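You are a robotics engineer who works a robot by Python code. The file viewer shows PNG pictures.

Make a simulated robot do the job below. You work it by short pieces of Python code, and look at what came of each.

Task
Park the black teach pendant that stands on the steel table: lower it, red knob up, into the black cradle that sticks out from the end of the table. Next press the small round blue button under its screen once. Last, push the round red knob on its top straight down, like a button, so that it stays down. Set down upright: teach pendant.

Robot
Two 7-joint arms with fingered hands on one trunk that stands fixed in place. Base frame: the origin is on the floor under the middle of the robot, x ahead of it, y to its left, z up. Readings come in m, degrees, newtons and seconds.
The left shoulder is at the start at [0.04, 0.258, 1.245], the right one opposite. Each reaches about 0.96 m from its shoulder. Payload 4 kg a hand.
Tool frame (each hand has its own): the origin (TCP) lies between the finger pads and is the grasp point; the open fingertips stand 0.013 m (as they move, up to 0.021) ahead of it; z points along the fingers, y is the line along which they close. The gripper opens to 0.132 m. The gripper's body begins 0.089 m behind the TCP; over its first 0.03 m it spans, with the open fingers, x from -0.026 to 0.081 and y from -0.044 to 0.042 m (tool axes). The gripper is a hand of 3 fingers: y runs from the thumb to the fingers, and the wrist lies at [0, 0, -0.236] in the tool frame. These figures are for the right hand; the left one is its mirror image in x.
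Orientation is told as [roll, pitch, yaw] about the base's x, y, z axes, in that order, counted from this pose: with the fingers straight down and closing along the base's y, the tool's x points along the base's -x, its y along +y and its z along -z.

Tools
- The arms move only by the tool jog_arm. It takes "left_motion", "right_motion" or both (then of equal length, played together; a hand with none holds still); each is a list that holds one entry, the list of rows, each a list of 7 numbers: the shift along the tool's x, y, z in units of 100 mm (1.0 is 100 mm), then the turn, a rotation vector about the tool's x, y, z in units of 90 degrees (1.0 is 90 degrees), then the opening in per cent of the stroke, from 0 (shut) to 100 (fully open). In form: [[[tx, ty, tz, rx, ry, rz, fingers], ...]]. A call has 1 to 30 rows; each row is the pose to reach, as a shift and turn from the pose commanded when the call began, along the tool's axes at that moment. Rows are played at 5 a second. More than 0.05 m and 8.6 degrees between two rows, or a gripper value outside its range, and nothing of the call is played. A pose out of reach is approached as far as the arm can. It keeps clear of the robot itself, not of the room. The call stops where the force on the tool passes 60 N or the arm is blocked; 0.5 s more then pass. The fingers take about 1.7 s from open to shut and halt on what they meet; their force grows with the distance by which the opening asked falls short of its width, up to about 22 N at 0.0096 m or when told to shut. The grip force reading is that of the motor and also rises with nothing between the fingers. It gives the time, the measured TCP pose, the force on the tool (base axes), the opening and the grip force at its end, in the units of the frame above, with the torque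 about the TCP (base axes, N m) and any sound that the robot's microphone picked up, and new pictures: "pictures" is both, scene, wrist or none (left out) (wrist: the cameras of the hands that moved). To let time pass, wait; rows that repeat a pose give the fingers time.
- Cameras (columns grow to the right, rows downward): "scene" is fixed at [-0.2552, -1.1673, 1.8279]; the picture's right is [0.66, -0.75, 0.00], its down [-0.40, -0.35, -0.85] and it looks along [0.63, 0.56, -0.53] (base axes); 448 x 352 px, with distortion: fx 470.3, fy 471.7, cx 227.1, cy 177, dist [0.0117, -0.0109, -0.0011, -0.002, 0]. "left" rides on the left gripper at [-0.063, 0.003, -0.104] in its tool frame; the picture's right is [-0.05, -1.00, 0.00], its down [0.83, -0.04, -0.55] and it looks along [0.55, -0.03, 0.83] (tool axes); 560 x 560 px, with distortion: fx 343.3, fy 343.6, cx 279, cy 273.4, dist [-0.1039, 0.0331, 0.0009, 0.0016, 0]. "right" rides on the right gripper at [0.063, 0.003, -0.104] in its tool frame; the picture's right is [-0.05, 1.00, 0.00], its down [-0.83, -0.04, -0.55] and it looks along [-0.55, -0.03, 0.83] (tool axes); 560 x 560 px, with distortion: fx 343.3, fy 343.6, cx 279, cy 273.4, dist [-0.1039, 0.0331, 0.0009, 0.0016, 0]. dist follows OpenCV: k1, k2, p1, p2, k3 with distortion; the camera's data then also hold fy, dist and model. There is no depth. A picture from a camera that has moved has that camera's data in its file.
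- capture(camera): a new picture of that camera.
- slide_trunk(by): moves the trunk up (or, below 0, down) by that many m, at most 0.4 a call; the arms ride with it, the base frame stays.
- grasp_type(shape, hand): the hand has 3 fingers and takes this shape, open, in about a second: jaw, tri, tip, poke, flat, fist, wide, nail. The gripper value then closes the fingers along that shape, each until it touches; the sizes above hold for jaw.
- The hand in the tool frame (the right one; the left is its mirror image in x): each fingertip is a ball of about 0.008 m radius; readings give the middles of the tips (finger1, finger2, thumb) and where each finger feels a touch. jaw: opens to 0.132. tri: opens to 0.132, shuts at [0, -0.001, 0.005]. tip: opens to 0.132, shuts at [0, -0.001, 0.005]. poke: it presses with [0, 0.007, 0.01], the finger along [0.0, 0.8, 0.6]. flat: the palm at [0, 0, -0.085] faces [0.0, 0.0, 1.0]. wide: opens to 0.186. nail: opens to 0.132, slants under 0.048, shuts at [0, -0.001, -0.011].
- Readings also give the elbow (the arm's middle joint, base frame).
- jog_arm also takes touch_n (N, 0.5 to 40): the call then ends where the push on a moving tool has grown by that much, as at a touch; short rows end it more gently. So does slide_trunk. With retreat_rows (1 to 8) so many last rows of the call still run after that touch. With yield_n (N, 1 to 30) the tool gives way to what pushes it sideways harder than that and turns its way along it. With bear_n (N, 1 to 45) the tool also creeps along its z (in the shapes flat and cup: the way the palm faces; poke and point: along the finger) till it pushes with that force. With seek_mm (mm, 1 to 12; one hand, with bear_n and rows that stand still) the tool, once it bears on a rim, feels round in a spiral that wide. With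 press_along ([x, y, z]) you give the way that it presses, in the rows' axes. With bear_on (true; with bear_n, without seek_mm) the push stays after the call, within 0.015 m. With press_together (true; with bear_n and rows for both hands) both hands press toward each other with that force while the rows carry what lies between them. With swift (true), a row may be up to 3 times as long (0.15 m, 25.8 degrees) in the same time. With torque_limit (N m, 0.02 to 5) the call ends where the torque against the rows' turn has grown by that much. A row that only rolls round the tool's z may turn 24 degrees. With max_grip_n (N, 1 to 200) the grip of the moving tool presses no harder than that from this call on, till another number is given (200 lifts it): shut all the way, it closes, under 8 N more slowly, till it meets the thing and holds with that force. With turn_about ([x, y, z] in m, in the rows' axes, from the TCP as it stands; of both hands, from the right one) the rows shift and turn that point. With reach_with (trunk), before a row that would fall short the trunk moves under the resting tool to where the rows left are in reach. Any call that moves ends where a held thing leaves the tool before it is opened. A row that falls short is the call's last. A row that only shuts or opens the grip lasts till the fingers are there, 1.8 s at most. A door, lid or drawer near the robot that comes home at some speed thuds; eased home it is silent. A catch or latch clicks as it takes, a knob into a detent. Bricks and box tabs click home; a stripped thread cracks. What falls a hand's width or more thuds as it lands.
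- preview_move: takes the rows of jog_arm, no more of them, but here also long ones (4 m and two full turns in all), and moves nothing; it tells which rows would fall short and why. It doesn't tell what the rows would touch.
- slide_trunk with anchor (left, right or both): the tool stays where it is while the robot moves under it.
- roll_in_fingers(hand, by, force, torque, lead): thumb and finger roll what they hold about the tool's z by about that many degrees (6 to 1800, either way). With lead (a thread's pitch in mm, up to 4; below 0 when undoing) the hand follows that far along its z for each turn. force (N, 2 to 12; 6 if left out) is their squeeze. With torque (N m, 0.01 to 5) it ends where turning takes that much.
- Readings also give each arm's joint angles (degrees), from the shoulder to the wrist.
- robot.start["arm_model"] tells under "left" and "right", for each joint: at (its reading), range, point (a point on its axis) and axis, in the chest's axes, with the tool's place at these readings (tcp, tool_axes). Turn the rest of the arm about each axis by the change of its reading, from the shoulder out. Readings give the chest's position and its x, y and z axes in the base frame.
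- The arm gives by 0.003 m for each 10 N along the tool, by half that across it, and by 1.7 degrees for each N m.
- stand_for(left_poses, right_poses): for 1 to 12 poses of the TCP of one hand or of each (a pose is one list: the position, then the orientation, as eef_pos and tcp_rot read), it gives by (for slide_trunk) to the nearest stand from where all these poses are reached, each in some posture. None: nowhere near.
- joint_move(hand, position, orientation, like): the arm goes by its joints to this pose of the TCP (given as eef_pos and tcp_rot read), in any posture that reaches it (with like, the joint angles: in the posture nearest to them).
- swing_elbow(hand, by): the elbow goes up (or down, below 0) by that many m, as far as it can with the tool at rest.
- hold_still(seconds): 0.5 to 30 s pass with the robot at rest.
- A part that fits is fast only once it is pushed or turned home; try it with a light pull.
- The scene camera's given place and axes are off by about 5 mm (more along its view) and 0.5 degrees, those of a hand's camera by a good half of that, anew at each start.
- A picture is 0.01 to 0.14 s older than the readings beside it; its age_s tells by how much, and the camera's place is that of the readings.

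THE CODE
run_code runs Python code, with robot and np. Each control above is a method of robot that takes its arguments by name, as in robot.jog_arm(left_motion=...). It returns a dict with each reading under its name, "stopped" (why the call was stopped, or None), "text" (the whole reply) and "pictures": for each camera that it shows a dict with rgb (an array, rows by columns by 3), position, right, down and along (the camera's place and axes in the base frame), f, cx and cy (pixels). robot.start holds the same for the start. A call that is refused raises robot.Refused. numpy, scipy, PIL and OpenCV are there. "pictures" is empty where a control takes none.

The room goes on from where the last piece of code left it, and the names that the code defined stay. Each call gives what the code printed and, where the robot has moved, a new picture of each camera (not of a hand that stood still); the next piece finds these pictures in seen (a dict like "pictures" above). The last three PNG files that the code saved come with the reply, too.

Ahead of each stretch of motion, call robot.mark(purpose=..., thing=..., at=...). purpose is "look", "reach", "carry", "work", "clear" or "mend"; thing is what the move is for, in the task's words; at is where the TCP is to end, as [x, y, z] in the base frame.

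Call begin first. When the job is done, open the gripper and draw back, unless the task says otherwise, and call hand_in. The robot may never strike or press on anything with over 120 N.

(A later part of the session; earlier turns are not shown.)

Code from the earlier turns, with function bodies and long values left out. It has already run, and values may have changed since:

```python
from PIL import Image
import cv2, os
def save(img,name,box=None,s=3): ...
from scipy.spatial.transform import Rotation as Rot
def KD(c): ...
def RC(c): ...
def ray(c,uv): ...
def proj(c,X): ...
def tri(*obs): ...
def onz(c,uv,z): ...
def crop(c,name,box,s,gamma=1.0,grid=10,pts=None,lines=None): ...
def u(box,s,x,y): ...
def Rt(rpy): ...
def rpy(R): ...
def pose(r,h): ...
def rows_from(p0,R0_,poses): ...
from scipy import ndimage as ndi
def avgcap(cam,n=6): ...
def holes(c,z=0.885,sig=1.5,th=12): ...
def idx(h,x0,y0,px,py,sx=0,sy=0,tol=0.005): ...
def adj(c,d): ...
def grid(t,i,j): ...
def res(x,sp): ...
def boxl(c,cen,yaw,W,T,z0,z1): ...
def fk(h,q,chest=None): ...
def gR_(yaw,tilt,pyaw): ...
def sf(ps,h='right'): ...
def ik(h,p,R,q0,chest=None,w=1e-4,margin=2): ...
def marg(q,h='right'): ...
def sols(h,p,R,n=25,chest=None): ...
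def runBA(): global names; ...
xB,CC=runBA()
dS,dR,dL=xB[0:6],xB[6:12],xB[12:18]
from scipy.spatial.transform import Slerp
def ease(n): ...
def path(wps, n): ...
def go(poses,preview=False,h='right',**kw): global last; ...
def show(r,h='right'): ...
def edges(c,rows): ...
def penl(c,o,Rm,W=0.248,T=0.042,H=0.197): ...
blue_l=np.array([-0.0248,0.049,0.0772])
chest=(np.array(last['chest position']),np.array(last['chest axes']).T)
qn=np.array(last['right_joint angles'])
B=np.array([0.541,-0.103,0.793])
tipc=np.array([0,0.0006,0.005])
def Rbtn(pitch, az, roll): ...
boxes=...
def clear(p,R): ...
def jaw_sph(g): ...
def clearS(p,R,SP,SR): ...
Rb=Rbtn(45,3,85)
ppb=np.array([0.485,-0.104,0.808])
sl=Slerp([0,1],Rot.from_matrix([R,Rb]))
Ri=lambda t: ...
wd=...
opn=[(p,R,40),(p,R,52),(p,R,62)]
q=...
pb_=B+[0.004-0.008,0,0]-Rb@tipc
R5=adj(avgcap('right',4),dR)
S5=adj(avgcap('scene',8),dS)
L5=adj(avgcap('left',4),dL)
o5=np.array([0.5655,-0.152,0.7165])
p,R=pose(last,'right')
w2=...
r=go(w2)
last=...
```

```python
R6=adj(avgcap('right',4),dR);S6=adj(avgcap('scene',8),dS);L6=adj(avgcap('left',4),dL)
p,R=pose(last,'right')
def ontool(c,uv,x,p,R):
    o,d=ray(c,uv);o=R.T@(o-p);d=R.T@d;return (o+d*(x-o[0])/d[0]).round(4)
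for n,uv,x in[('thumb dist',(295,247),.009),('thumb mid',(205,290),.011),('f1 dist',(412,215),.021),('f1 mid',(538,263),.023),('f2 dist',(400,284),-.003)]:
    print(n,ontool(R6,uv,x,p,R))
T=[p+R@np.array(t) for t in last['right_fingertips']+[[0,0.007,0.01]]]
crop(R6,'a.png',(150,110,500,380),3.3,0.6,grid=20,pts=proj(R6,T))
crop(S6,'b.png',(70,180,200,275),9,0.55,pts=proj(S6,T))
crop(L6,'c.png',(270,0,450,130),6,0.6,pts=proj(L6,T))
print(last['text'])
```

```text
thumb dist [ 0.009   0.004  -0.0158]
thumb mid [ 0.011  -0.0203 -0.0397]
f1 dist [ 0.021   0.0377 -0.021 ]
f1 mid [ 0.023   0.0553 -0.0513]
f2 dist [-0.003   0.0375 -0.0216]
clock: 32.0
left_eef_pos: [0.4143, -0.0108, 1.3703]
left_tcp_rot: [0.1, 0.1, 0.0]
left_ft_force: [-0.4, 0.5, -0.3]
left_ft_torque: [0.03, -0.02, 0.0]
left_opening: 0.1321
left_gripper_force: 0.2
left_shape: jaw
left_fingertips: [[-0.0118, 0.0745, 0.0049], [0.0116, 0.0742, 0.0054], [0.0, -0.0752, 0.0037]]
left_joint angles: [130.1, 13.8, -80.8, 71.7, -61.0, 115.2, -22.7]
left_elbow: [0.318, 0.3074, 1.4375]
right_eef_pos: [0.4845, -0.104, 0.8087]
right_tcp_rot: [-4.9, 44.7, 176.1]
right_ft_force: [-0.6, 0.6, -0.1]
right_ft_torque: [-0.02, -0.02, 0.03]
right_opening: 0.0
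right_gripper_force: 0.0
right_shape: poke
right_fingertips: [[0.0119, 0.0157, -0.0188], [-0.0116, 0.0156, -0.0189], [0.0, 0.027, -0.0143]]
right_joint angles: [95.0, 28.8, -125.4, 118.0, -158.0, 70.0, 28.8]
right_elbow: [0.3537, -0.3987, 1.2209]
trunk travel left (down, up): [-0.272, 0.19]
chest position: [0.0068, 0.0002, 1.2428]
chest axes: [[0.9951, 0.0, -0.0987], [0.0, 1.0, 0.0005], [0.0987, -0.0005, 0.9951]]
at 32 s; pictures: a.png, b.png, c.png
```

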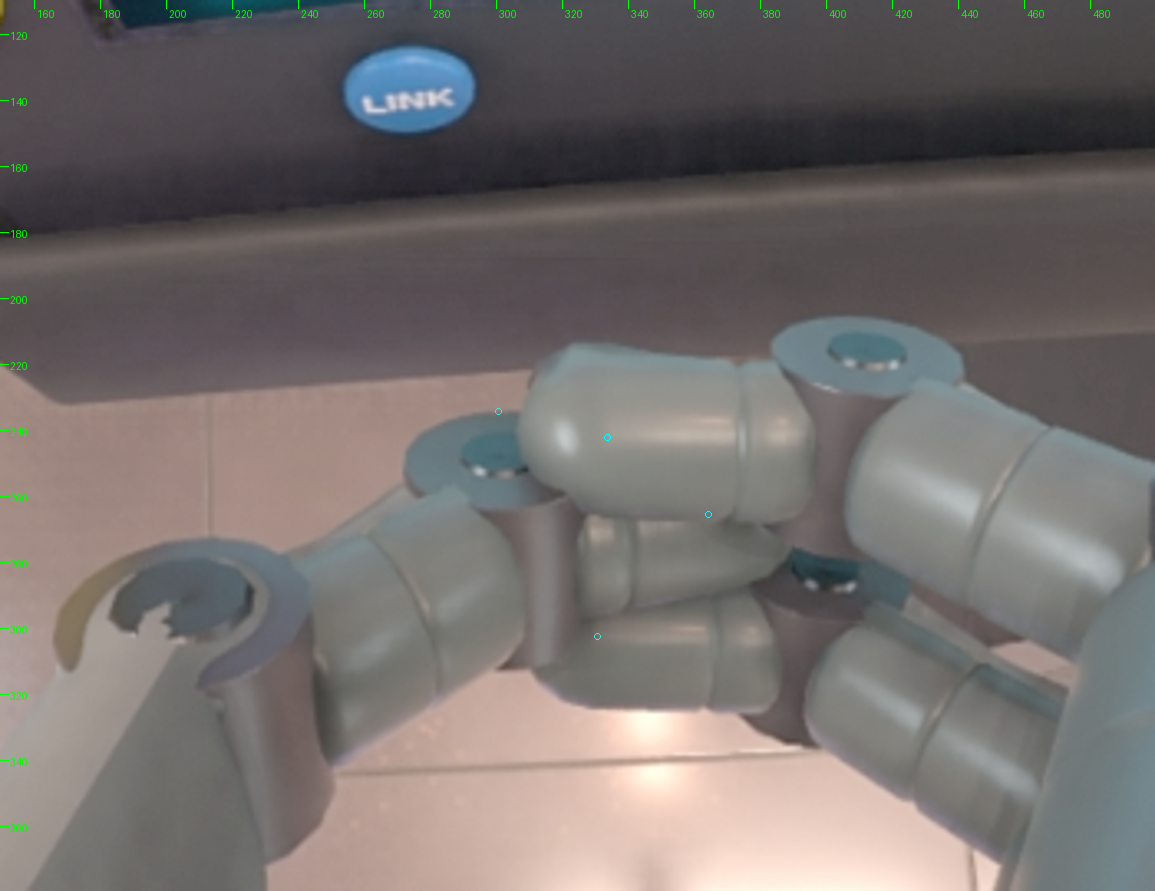

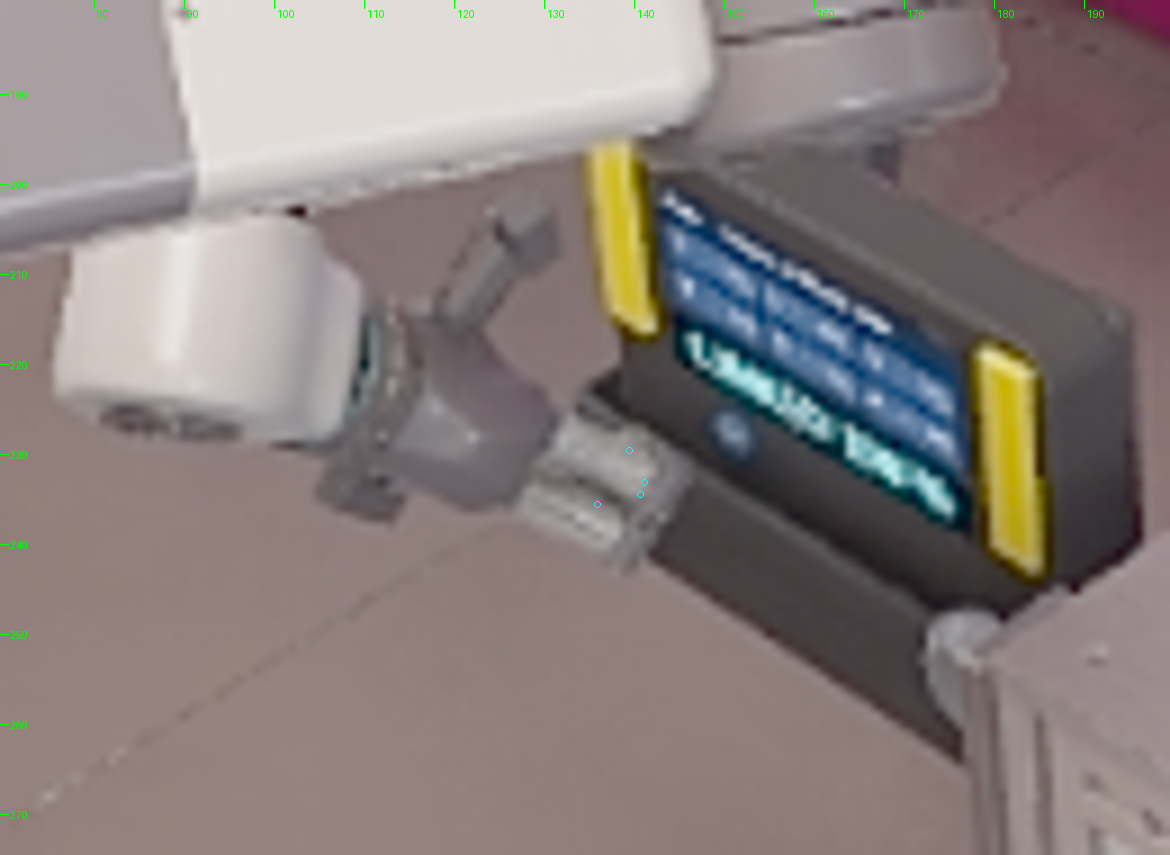

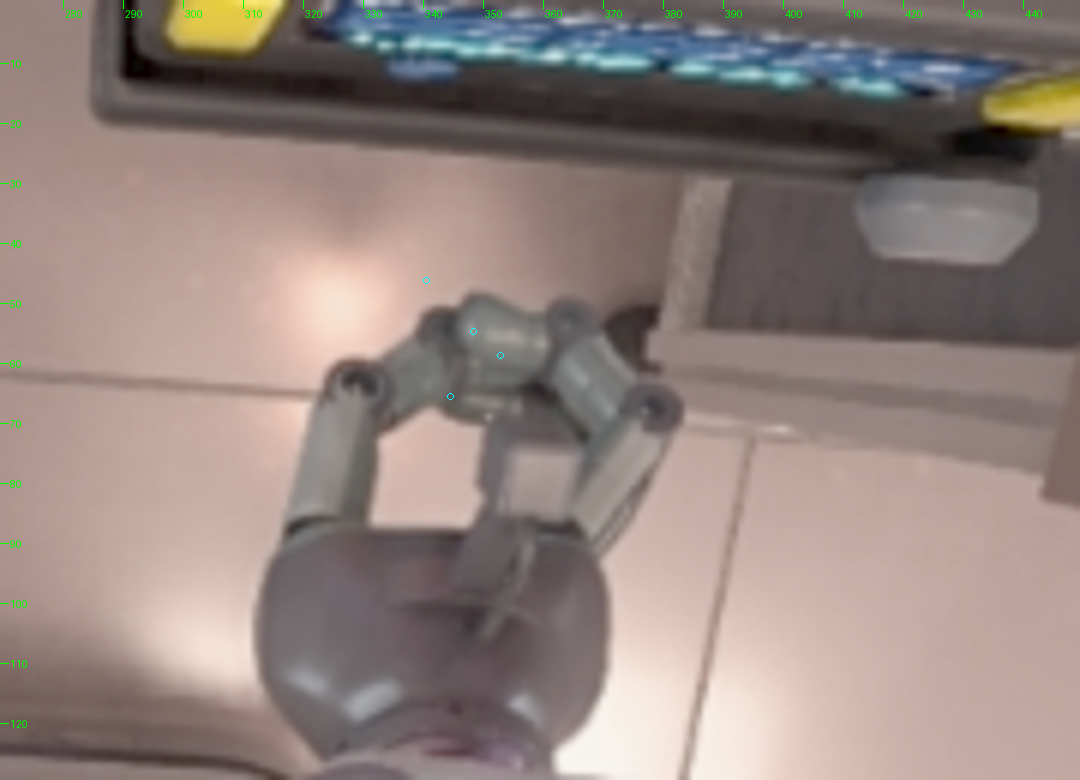

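```python
def blob(c,fn,box):
    a=c['rgb'].astype(float);m=fn(a[...,0],a[...,1],a[...,2]);M=np.zeros_like(m);M[box[1]:box[3],box[0]:box[2]]=1;m=ndi.binary_fill_holes(m&M)
    l,n=ndi.label(m);k=1+np.argmax(ndi.sum(m,l,range(1,n+1)));ys,xs=np.nonzero(l==k);return (xs.mean(),ys.mean()),(xs.min(),xs.max(),ys.min(),ys.max()),len(xs)
bl_=lambda r,g,b:(b>r+35)
red=lambda r,g,b:(r>g*1.7)&(r>120)
bR6=blob(R6,bl_,(240,118,310,160));print(bR6)
bS6=u((70,180),9,733,434);bL6=u((270,0),6,423,70)
print(tri((R6,bR6[0]),(S6,bS6),(L6,bL6)))
def onx(c,uv,x):
    o,d=ray(c,uv); return (o+d*(x-o[0])/d[0]).round(4)
for x in(.539,.541,.543): print(onx(R6,bR6[0],x),onx(R6,(bR6[1][0],138),x),onx(R6,(bR6[1][1],137),x),onx(R6,(274,140),x))
# cradle rim from this view
print(onz(R6,u((150,110),3.3,300,225),0.77),onz(R6,u((150,110),3.3,900,172),0.77),onz(R6,u((150,110),3.3,300,245),0.767))
kR5=blob(R5,red,(220,330,320,440));print(kR5)
for z in(.932,.936,.94): print(onz(R5,kR5[0],z))
k1=blob(CC['R1'],red,(240,180,310,260));print(k1,onz(CC['R1'],(k1[1][0],k1[0][1]),1.101),onz(CC['R1'],(k1[1][1],k1[0][1]),1.101))
```

```text
((np.float64(273.6134259259259), np.float64(136.50810185185185)), (np.int64(254), np.int64(293), np.int64(124), np.int64(150)), 864)
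(array([ 0.5421, -0.1025,  0.7909]), [array([3.9, 0.8]), array([ 0.1, -0.3]), array([-1.1,  0.2])])
[ 0.539  -0.1012  0.7965] [ 0.539  -0.0925  0.7968] [ 0.539  -0.1097  0.7947] [ 0.539  -0.1011  0.7937]
[ 0.541  -0.101   0.7934] [ 0.541  -0.092   0.7938] [ 0.541  -0.1097  0.7916] [ 0.541  -0.1008  0.7906]
[ 0.543  -0.1007  0.7904] [ 0.543  -0.0916  0.7907] [ 0.543  -0.1096  0.7885] [ 0.543  -0.1006  0.7875]
[ 0.534  -0.0808  0.77  ] [ 0.5353 -0.1736  0.77  ] [ 0.5321 -0.0801  0.767 ]
((np.float64(268.0104970008569), np.float64(385.89438731790915)), (np.int64(230), np.int64(306), np.int64(347), np.int64(423)), 4668)
[ 0.5668 -0.0655  0.932 ]
[ 0.5666 -0.0687  0.936 ]
[ 0.5663 -0.0719  0.94  ]
((np.float64(274.5923076923077), np.float64(220.07897435897436)), (np.int64(251), np.int64(299), np.int64(195), np.int64(245)), 1950) [ 0.5894 -0.63    1.101 ] [ 0.5542 -0.6397  1.101 ]
at 32 s; pictures: none, as the robot has not moved
```

```python
B=np.array([0.541,-0.1012,0.792])
p,R=pose(last,'right')
pa=B-[0.008+0.036,0,0]-Rb@tipc
robot.mark(purpose='reach',thing='small round blue button',at=[float(v) for v in pa])
r=go([(p+(pa-p)*t,Rb,100) for t in(.35,.75,1)])
```

```text
stopped: None
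clock: 33.2
right_eef_pos: [0.4954, -0.1011, 0.7953]
right_tcp_rot: [-5.4, 45.0, 175.6]
right_ft_force: [0.4, 0.5, 0.4]
right_ft_torque: [0.0, 0.0, 0.01]
right_opening: 0.0
right_gripper_force: 0.0
right_shape: poke
right_fingertips: [[0.0126, 0.016, -0.0201], [-0.0122, 0.0158, -0.0204], [-0.0002, 0.0269, -0.0171]]
right_joint angles: [93.1, 27.9, -125.4, 115.0, -159.5, 68.6, 29.1]
right_elbow: [0.3526, -0.3943, 1.2093]
right joints allow a turn about the tool's z of: [160.0, -230.0]
trunk travel left (down, up): [-0.272, 0.19]
chest position: [0.0068, 0.0002, 1.2428]
chest axes: [[0.9951, 0.0, -0.0987], [0.0, 1.0, 0.0005], [0.0987, -0.0005, 0.9951]]
at 33 s; pictures: scene, right
```

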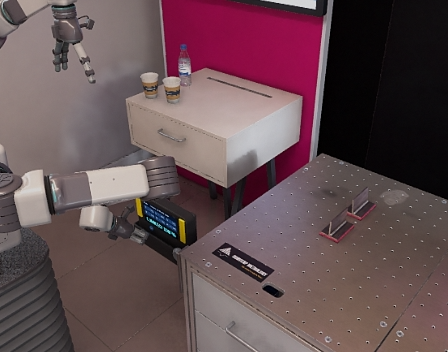

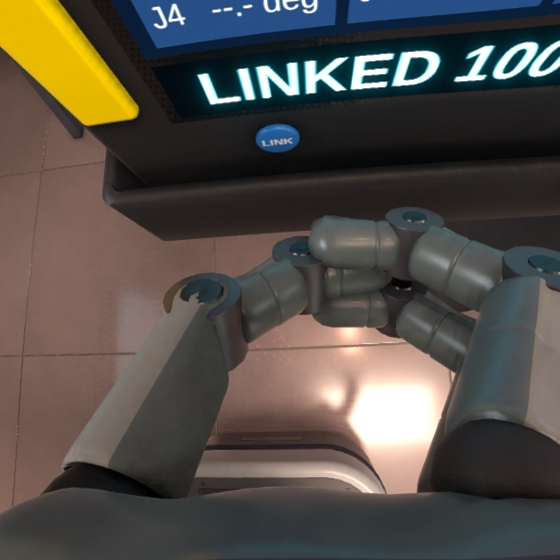

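```python
f1=np.array([0.012,0.008,0.005])
pa=B+[-0.008-0.020,0,0.0025]-Rb@f1
print(pa)
robot.mark(purpose='mend',thing='small round blue button',at=[float(v) for v in pa])
last=robot.grasp_type(shape='jaw',hand='right');show(last)
p,R=pose(last,'right')
if last['right_opening']>0.12:
    robot.mark(purpose='reach',thing='small round blue button',at=[float(v) for v in pa])
    n=8
    r=go([(p+(pa-p)*t,Rb,max(0,100-100*(i+1)/n)) for i,t in enumerate(ease(n))])
```

```text
[ 0.50104842 -0.09279856  0.79007557]
stopped: None
clock: 34.1
right_eef_pos: [0.4955, -0.1012, 0.7955]
right_tcp_rot: [-5.4, 45.0, 175.6]
right_ft_force: [0.1, -0.8, 0.3]
right_ft_torque: [-0.04, 0.02, -0.01]
right_opening: 0.1273
right_gripper_force: 0.0
right_shape: jaw
right_fingertips: [[0.0121, 0.0691, 0.0055], [-0.0122, 0.0691, 0.0054], [-0.0005, -0.0702, 0.0061]]
right_joint angles: [93.2, 27.9, -125.4, 115.0, -159.5, 68.6, 29.1]
right_elbow: [0.3526, -0.3943, 1.2093]
trunk travel left (down, up): [-0.272, 0.19]
chest position: [0.0069, 0.0002, 1.2428]
chest axes: [[0.9951, 0.0, -0.0987], [0.0, 1.0, 0.0005], [0.0987, -0.0005, 0.9951]]
stopped: None
clock: 37.6
right_eef_pos: [0.5023, -0.0933, 0.7901]
right_tcp_rot: [-5.0, 44.6, 175.9]
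right_ft_force: [0.3, -0.3, 0.2]
right_ft_torque: [0.02, -0.03, 0.0]
right_opening: 0.0001
right_gripper_force: 8.3
right_shape: jaw
right_fingertips: [[0.0114, 0.0042, 0.0052], [-0.012, 0.0041, 0.0053], [0.0006, -0.0082, 0.0044]]
right_joint angles: [92.4, 26.4, -124.7, 112.8, -158.3, 68.0, 28.2]
right_elbow: [0.357, -0.3864, 1.2042]
right joints allow a turn about the tool's z of: [160.0, -220.0]
trunk travel left (down, up): [-0.272, 0.19]
chest position: [0.0069, 0.0003, 1.2428]
chest axes: [[0.9951, 0.0, -0.0988], [0.0, 1.0, 0.0004], [0.0988, -0.0004, 0.9951]]
at 38 s; pictures: scene, right
```

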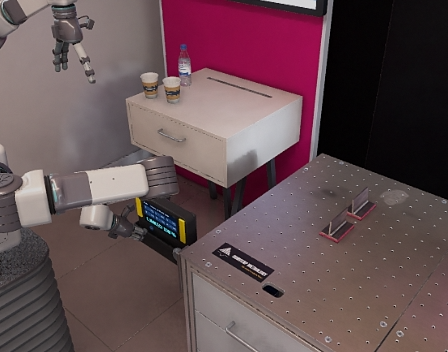

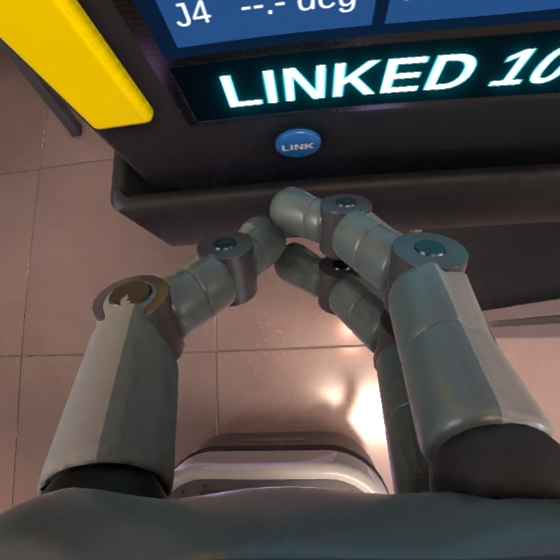

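```python
R7a=adj(seen['right'],dR)
R7=adj(avgcap('right',4),dR);L7=adj(avgcap('left',4),dL);S7=adj(avgcap('scene',8),dS)
p,R=pose(last,'right')
b7=blob(R7,bl_,(260,122,335,165));print(b7)
print(tri((R6,bR6[0]),(R7,b7[0])),tri((R6,bR6[0]),(R7,b7[0]),(S6,bS6),(L6,bL6)))
for x in(.539,.541,.543): print(onx(R7,b7[0],x))
T=[p+R@np.array(t) for t in last['right_fingertips']];print(np.round(T,4))
print('f1 knuckle',ontool(R7,(346,202),.021,p,R),'tip',ontool(R7,(293,209),.0114,p,R),'thumb knuckle',ontool(R7,(225,244),.009,p,R))
crop(R7,'a.png',(190,110,420,320),5,0.6,grid=20,pts=proj(R7,T+[B]))
crop(L7,'b.png',(290,0,410,80),9,0.6,pts=proj(L7,T+[B]))
crop(S7,'c.png',(115,205,185,255),14,0.55,pts=proj(S7,T+[B]))
```

```text
((np.float64(297.57671480144404), np.float64(142.16425992779784)), (np.int64(275), np.int64(321), np.int64(128), np.int64(157)), 1108)
(array([ 0.545 , -0.1002,  0.7863]), [array([-0.3,  1.2]), array([ 0.4, -1.4])]) (array([ 0.5423, -0.1018,  0.7903]), [array([2.3, 1.2]), array([ 4.4, -1.1]), array([ 0. , -0.2]), array([-1.6,  0.1])])
[ 0.539  -0.1     0.7951]
[ 0.541  -0.1     0.7918]
[ 0.543  -0.1     0.7886]
[[ 0.514  -0.0979  0.7942]
 [ 0.4975 -0.0966  0.7777]
 [ 0.5059 -0.085   0.7879]]
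f1 knuckle [ 0.021   0.0185 -0.0169] tip [0.0114 0.0031 0.0015] thumb knuckle [ 0.009  -0.019  -0.0178]
at 38 s; pictures: a.png, b.png, c.png
```

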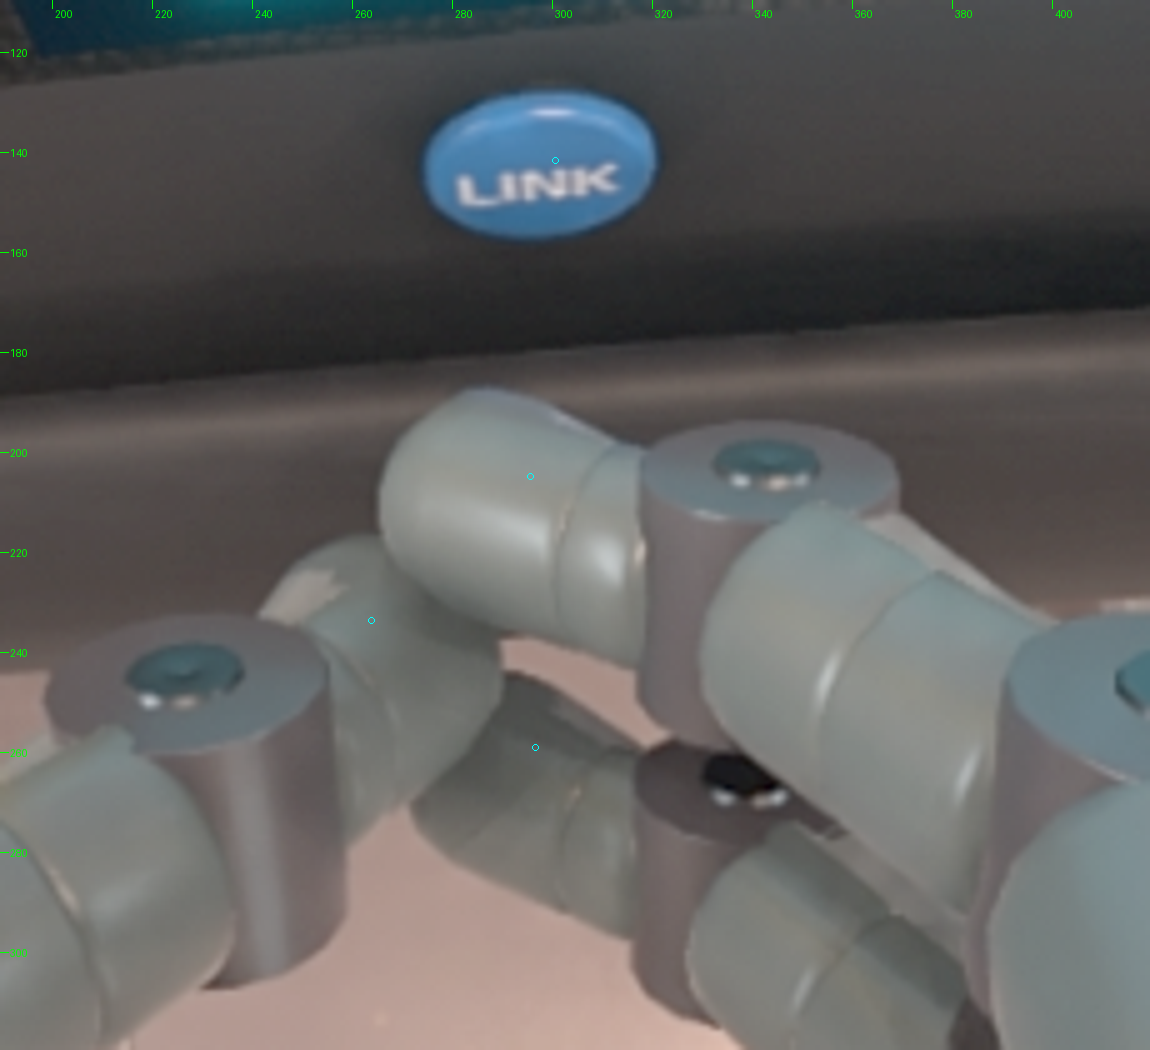

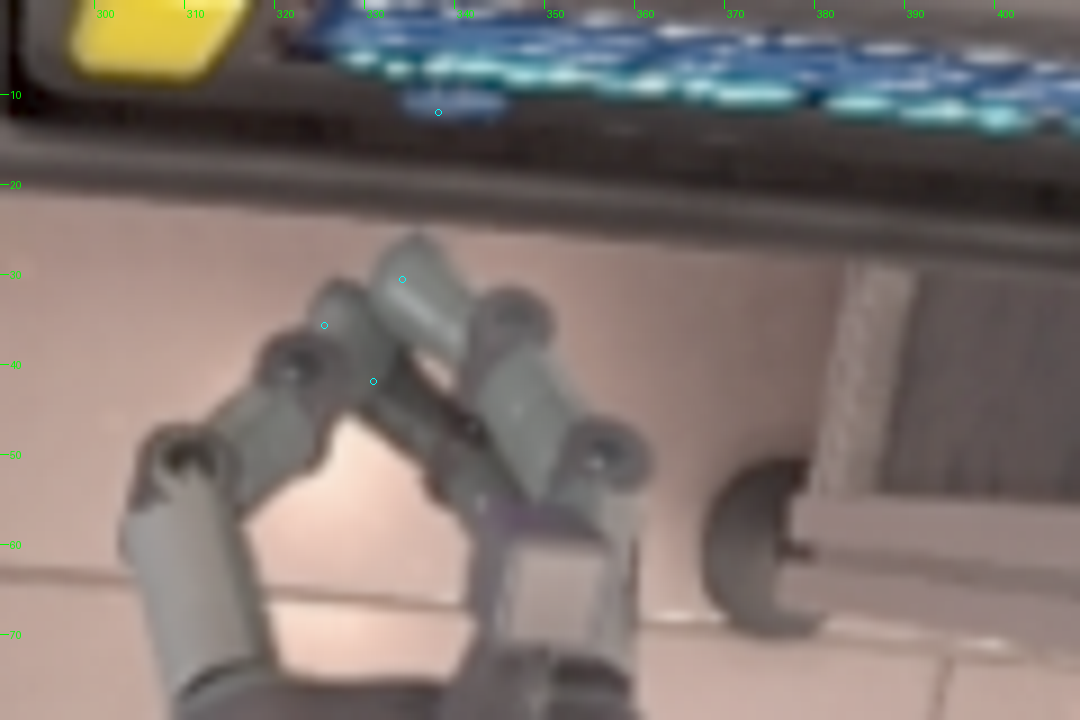

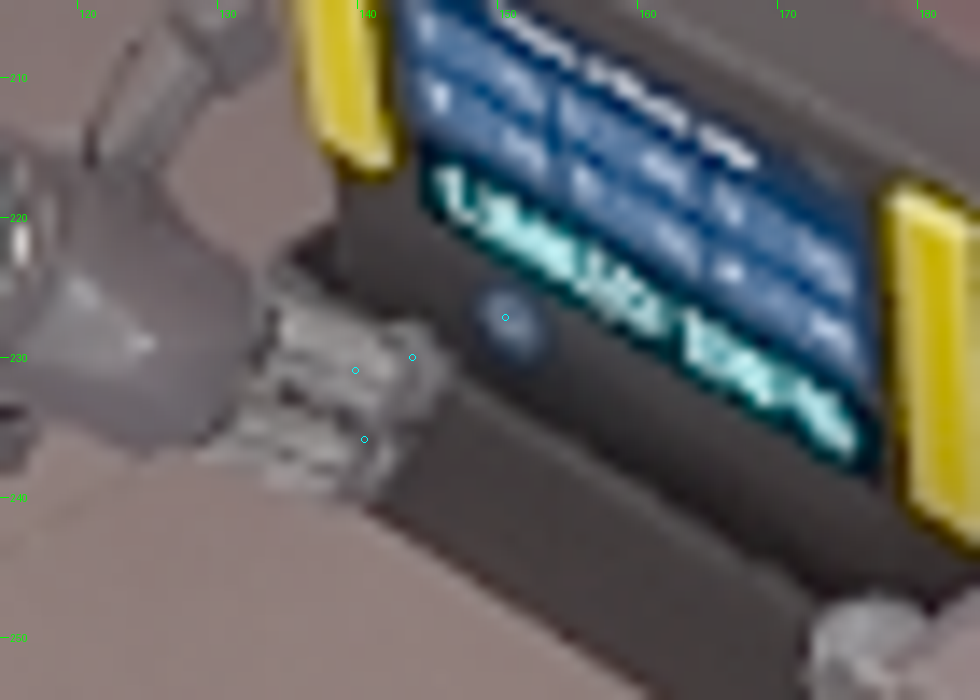

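```python
p,R=pose(last,'right')
off=np.array([0,-0.003,-0.0005])
xs=[0.005,0.010,0.014]+list(np.arange(0.016,0.0315,0.0015))
ps=[(p+off*min(1,(i+1)/2)+[x,0,0],R,0) for i,x in enumerate(xs)]
e=ps[-1][0]
ps+=[(e+[-0.008,0,0],R,0),(e+[-0.02,0,0.002],R,0),(e+[-0.032,0,0.008],R,0)]
robot.mark(purpose='work',thing='small round blue button',at=[float(v) for v in p+off+[0.023,0,0]])
r=go(ps,touch_n=8,retreat_rows=3)
```

```text
stopped: None
clock: 41.9
right_eef_pos: [0.4922, -0.0939, 0.7966]
right_tcp_rot: [-5.0, 44.7, 175.9]
right_ft_force: [-0.6, 0.4, 0.1]
right_ft_torque: [-0.02, -0.01, 0.0]
right_opening: 0.0001
right_gripper_force: 21.8
right_shape: jaw
right_fingertips: [[0.0116, -0.0007, 0.0038], [-0.0119, 0.0008, 0.0028], [0.0003, -0.0025, 0.0027]]
right_joint angles: [92.7, 27.2, -124.7, 114.8, -158.5, 69.3, 28.5]
right_elbow: [0.3556, -0.3875, 1.2105]
right joints allow a turn about the tool's z of: [160.0, -230.0]
a touch in row 13; it went on from row 15
trunk travel left (down, up): [-0.272, 0.19]
chest position: [0.0058, -0.0011, 1.2455]
chest axes: [[0.9953, 0.0, -0.0972], [0.0, 1.0, 0.0004], [0.0972, -0.0004, 0.9953]]
heard: click
at 42 s; pictures: scene, right
```

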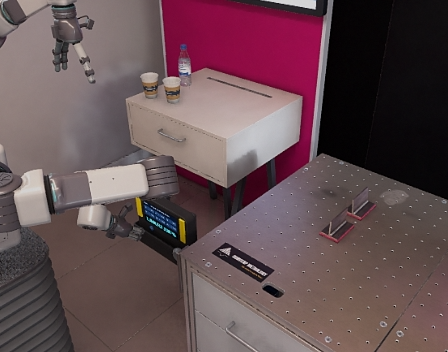

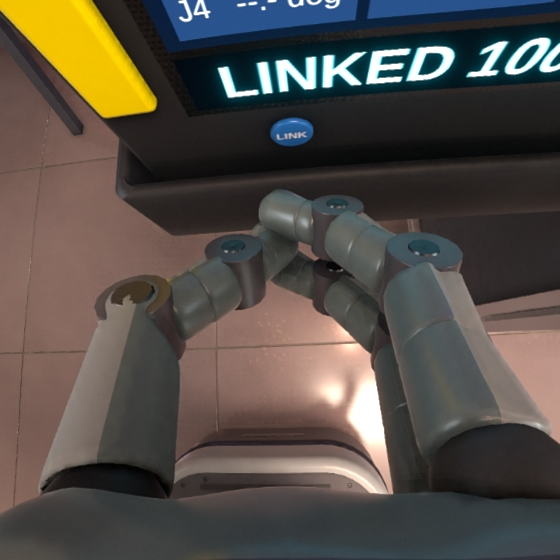

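```python
print(last['text'])
R8=adj(avgcap('right',4),dR);L8=adj(avgcap('left',4),dL);S8=adj(avgcap('scene',8),dS)
crop(S8,'a.png',(120,185,210,275),11,0.7)
crop(R8,'b.png',(0,0,560,260),2,0.7,grid=50)
crop(L8,'c.png',(270,0,560,130),4,0.7)
b8=blob(R8,bl_,(260,114,335,165));print(b8,[onx(R8,b8[0],x) for x in(.541,.543)])
```

```text
clock: 41.9
left_eef_pos: [0.414, -0.0107, 1.3704]
left_tcp_rot: [0.1, 0.1, 0.0]
left_ft_force: [0.3, -0.6, 0.6]
left_ft_torque: [0.04, 0.03, 0.0]
left_opening: 0.1321
left_gripper_force: 0.0
left_shape: jaw
left_fingertips: [[-0.0118, 0.0745, 0.0049], [0.0116, 0.0742, 0.0054], [0.0, -0.0752, 0.0037]]
left_joint angles: [129.9, 13.9, -80.9, 71.9, -61.0, 115.0, -22.7]
left_elbow: [0.3171, 0.3076, 1.4364]
right_eef_pos: [0.4922, -0.0939, 0.7966]
right_tcp_rot: [-5.0, 44.7, 175.9]
right_ft_force: [-0.6, 0.4, 0.1]
right_ft_torque: [-0.02, -0.01, 0.0]
right_opening: 0.0001
right_gripper_force: 21.8
right_shape: jaw
right_fingertips: [[0.0116, -0.0007, 0.0038], [-0.0119, 0.0008, 0.0028], [0.0003, -0.0025, 0.0027]]
right_joint angles: [92.7, 27.2, -124.7, 114.8, -158.5, 69.3, 28.5]
right_elbow: [0.3556, -0.3875, 1.2105]
right joints allow a turn about the tool's z of: [160.0, -230.0]
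a touch in row 13; it went on from row 15
trunk travel left (down, up): [-0.272, 0.19]
chest position: [0.0058, -0.0011, 1.2455]
chest axes: [[0.9953, 0.0, -0.0972], [0.0, 1.0, 0.0004], [0.0972, -0.0004, 0.9953]]
heard: click
((np.float64(291.4688715953307), np.float64(131.2013618677043)), (np.int64(270), np.int64(313), np.int64(117), np.int64(146)), 1028) [array([ 0.541 , -0.1016,  0.7967]), array([ 0.543 , -0.1015,  0.7937])]
at 42 s; pictures: a.png, b.png, c.png
```

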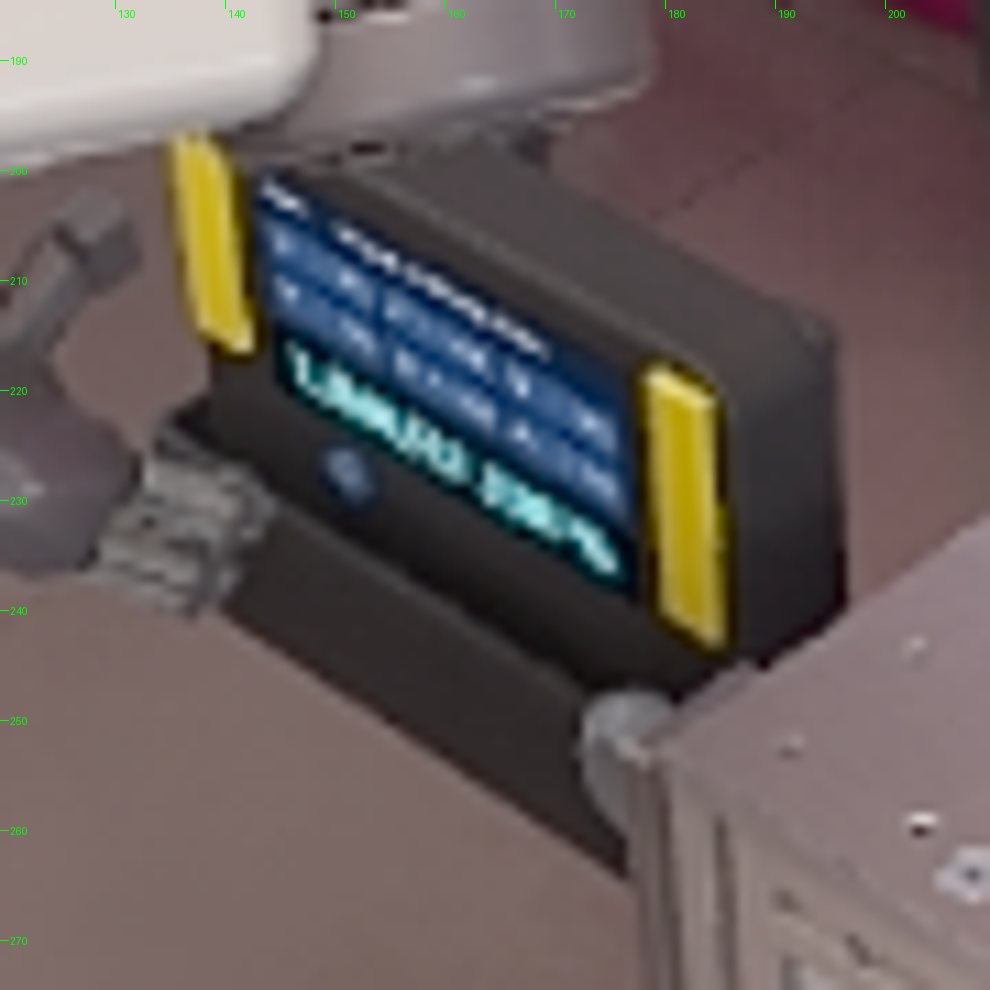

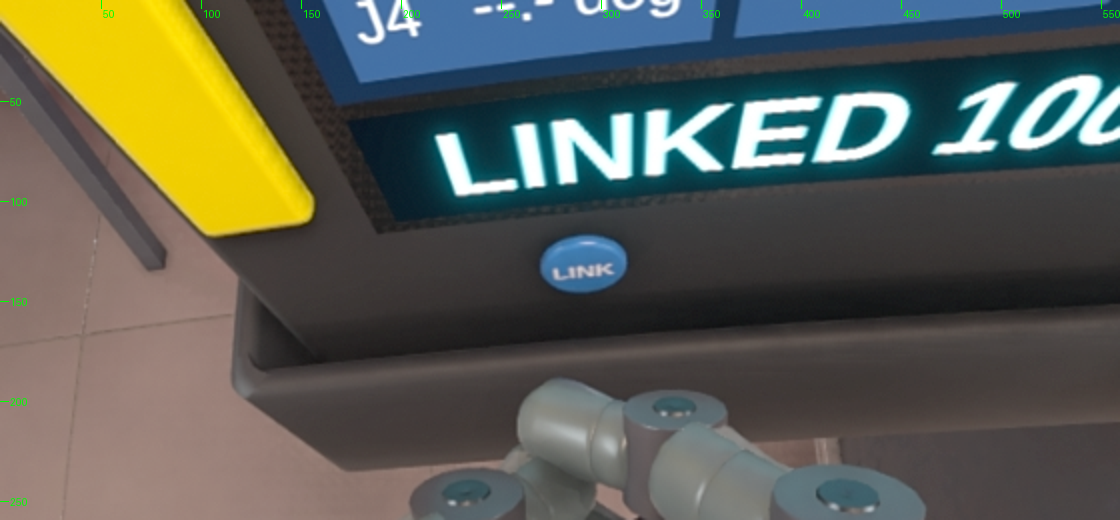

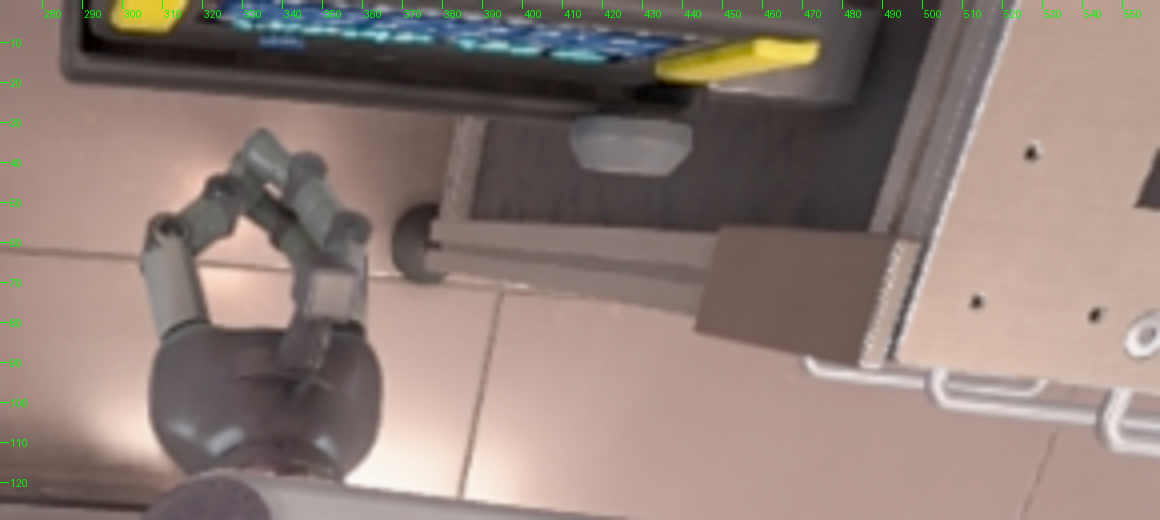

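```python
last=robot.hold_still(seconds=3);show(last)
R9=adj(avgcap('right',3),dR);L9=adj(avgcap('left',3),dL);S9=adj(avgcap('scene',8),dS)
crop(S9,'a.png',(120,185,210,275),11,0.7)
crop(L9,'c.png',(270,0,560,130),4,0.7)
```

```text
stopped: None
clock: 44.9
right_eef_pos: [0.4925, -0.0938, 0.7963]
right_tcp_rot: [-4.9, 44.6, 175.9]
right_ft_force: [-0.3, 0.2, -0.4]
right_mean force: [-0.01, -0.06, -0.12]
right_ft_torque: [0.04, 0.01, 0.0]
right_opening: 0.0001
right_gripper_force: 22.0
right_shape: jaw
right_fingertips: [[0.0116, -0.0007, 0.0038], [-0.0119, 0.0008, 0.0028], [0.0003, -0.0025, 0.0027]]
right_joint angles: [92.7, 27.1, -124.7, 114.8, -158.5, 69.2, 28.5]
right_elbow: [0.3556, -0.3875, 1.2105]
trunk travel left (down, up): [-0.272, 0.19]
chest position: [0.006, -0.0011, 1.2455]
chest axes: [[0.9952, 0.0, -0.0975], [0.0, 1.0, 0.0004], [0.0975, -0.0004, 0.9952]]
at 45 s; pictures: scene, a.png, c.png
```

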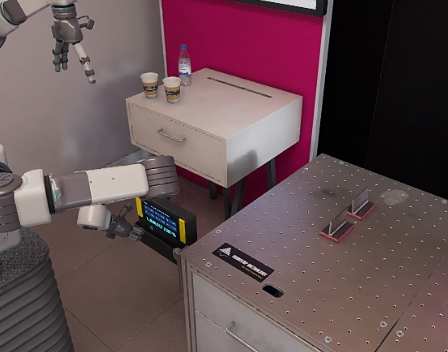

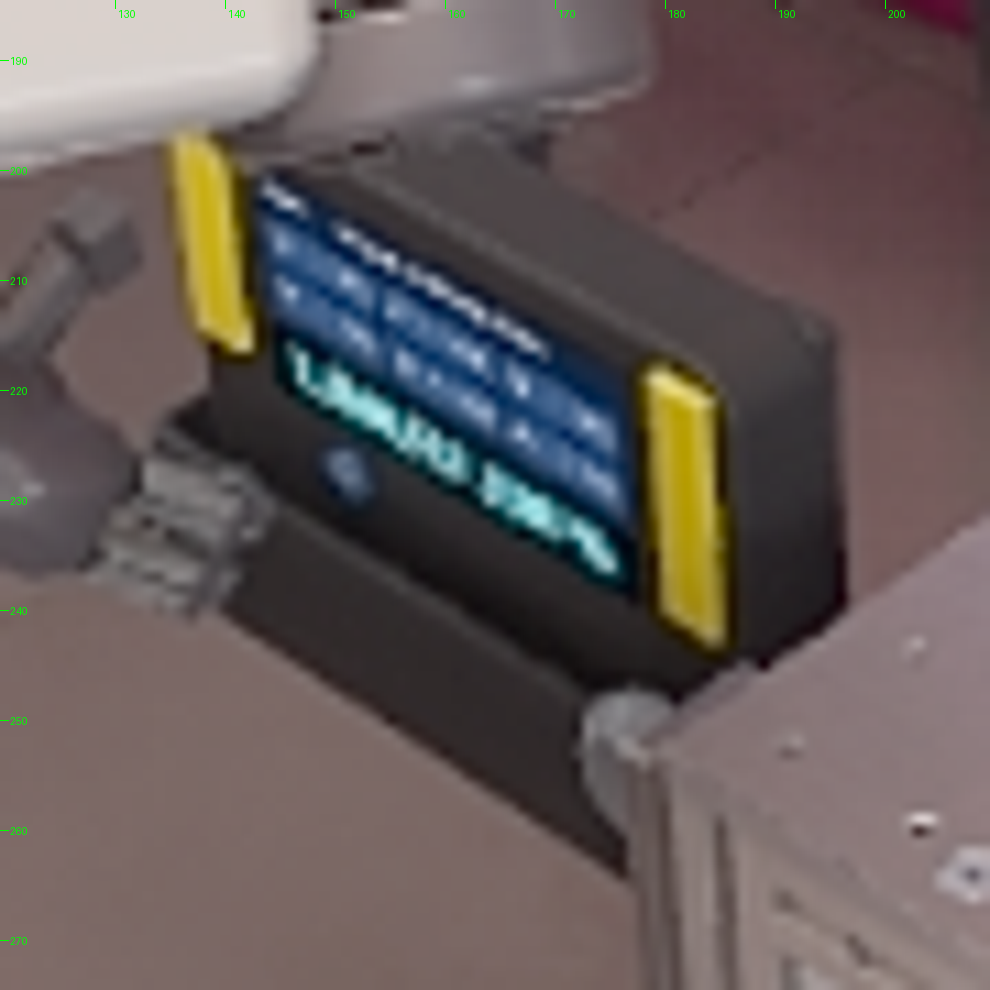

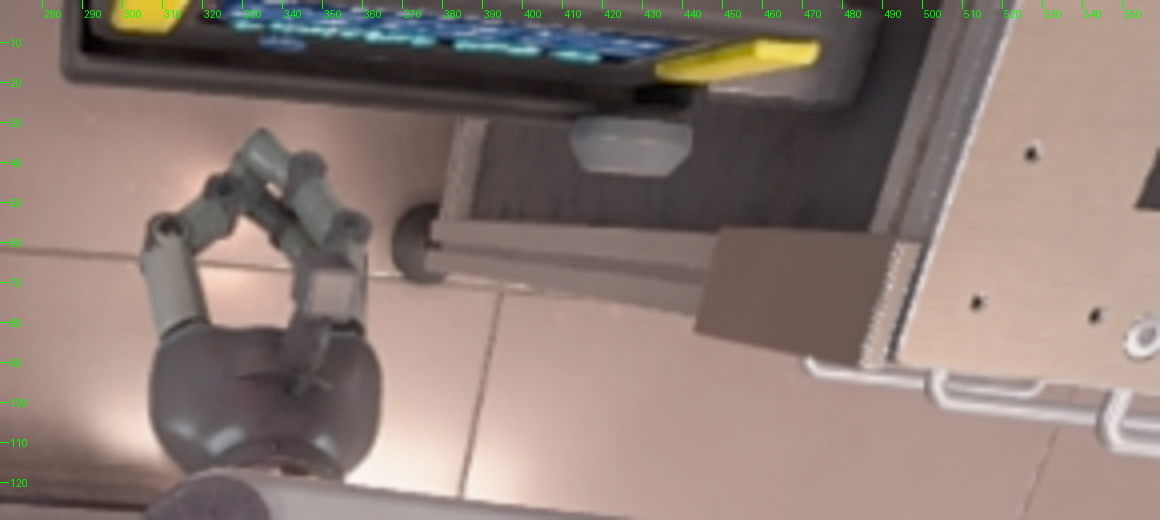

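```python
a=S7['rgb'].astype(float);b=S9['rgb'].astype(float)
k=np.median(b[200:340,250:440]/np.maximum(a[200:340,250:440],1));print(k)
d=np.clip(np.abs(b-a*k)*5,0,255).astype(np.uint8)
save(d,'a.png',None,2.5)
# front face rectified, before and after
def rect(c,x=0.5445):
    ys=np.linspace(-0.02,-0.20,900);zs=np.linspace(0.86,0.76,500);Y,Z=np.meshgrid(ys,zs)
    uv=proj(c,np.c_[np.full(Y.size,x),Y.ravel(),Z.ravel()]).astype(np.float32).reshape(*Y.shape,2)
    return cv2.remap(c['rgb'],uv[...,0],uv[...,1],cv2.INTER_CUBIC)
Image.fromarray((255*(np.vstack([rect(R6),rect(R9)])/255.)**.7).astype(np.uint8)).save('b.png')
p,R=pose(last,'right');ps_=p+[0.032,0,-0.008]
print('finger1 at the stop',(ps_+R@np.array(last['right_fingertips'][0])).round(4),'finger2',(ps_+R@np.array(last['right_fingertips'][1])).round(4))
```

```text
1.0
finger1 at the stop [ 0.5354 -0.0936  0.7938] finger2 [ 0.518  -0.0939  0.7779]
at 45 s; pictures: a.png, b.png
```

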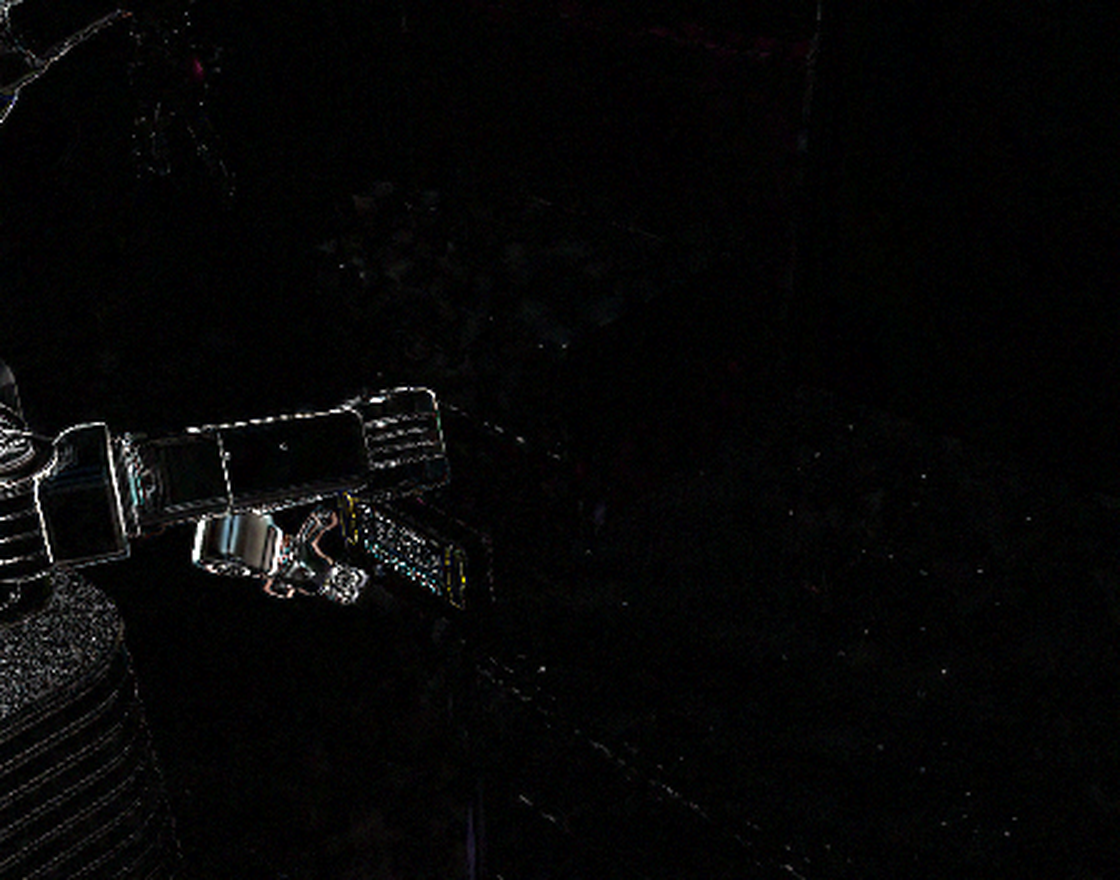

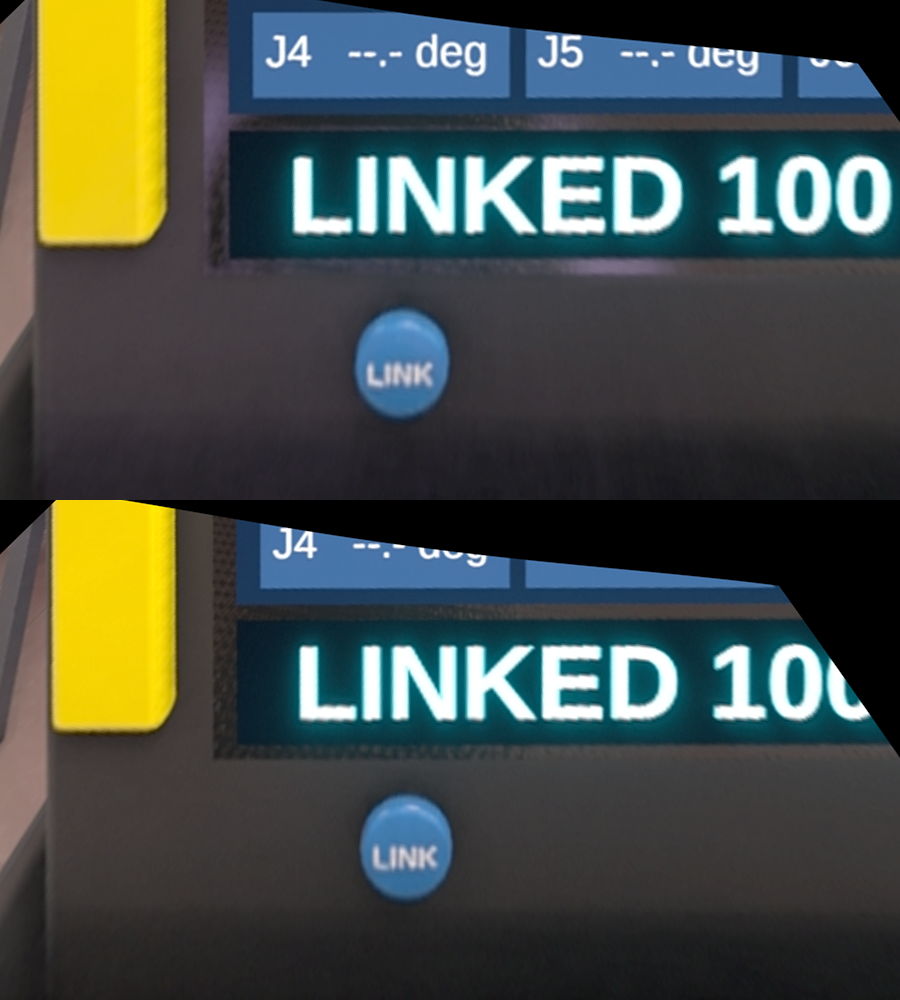

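```python
p,R=pose(last,'right')
K=np.array([0.5675,-0.0682,0.943]);Rk=Rt([0,0,172])
sl=Slerp([0,1],Rot.from_matrix([R,Rk]));Ri=lambda t:sl(t).as_matrix()
pk=K+[0,0.001*0,0.011+0.025]
w3=path([(p,R,0),(np.array([0.490,-0.085,0.88]),Ri(.35),0),(np.array([0.508,-0.074,0.96]),Ri(.72),0),(np.array([0.54,-0.069,0.985]),Ri(.93),0),(pk,Rk,0)],13)
print([round(float(clearS(a,b,*jaw_sph(g))),3) for a,b,g in w3])
t=go(w3+[(K,Rk,0)],True);print(t)
if t.startswith('every'):
    robot.mark(purpose='reach',thing='round red knob',at=[float(v) for v in pk])
    r=go(w3)
```

```text
[0.031, 0.032, 0.032, 0.033, 0.033, 0.031, 0.029, 0.023, 0.02, 0.022, 0.025, 0.022, 0.018]
every row is in reach
right fingertips at the last pose, as now bent (base frame): [[0.58, -0.072, 0.94], [0.556, -0.07, 0.941], [0.568, -0.067, 0.942]]
stopped: None
clock: 48.1
right_eef_pos: [0.5669, -0.0712, 0.9819]
right_tcp_rot: [0.0, -0.1, 172.0]
right_ft_force: [-0.3, 0.0, 0.2]
right_ft_torque: [0.0, 0.03, 0.05]
right_opening: 0.0001
right_gripper_force: 22.0
right_shape: jaw
right_fingertips: [[0.0116, -0.0007, 0.0038], [-0.0119, 0.0008, 0.0028], [0.0003, -0.0025, 0.0027]]
right_joint angles: [104.9, 25.3, -107.3, 78.7, -78.8, 78.9, -31.0]
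right_elbow: [0.3563, -0.3765, 1.2847]
right joints allow a turn about the tool's z of: [210.0, -140.0]
trunk travel left (down, up): [-0.272, 0.19]
chest position: [0.0071, 0.0004, 1.2454]
chest axes: [[0.9952, 0.0, -0.0974], [0.0, 1.0, 0.0003], [0.0974, -0.0003, 0.9952]]
at 48 s; pictures: scene, right
```

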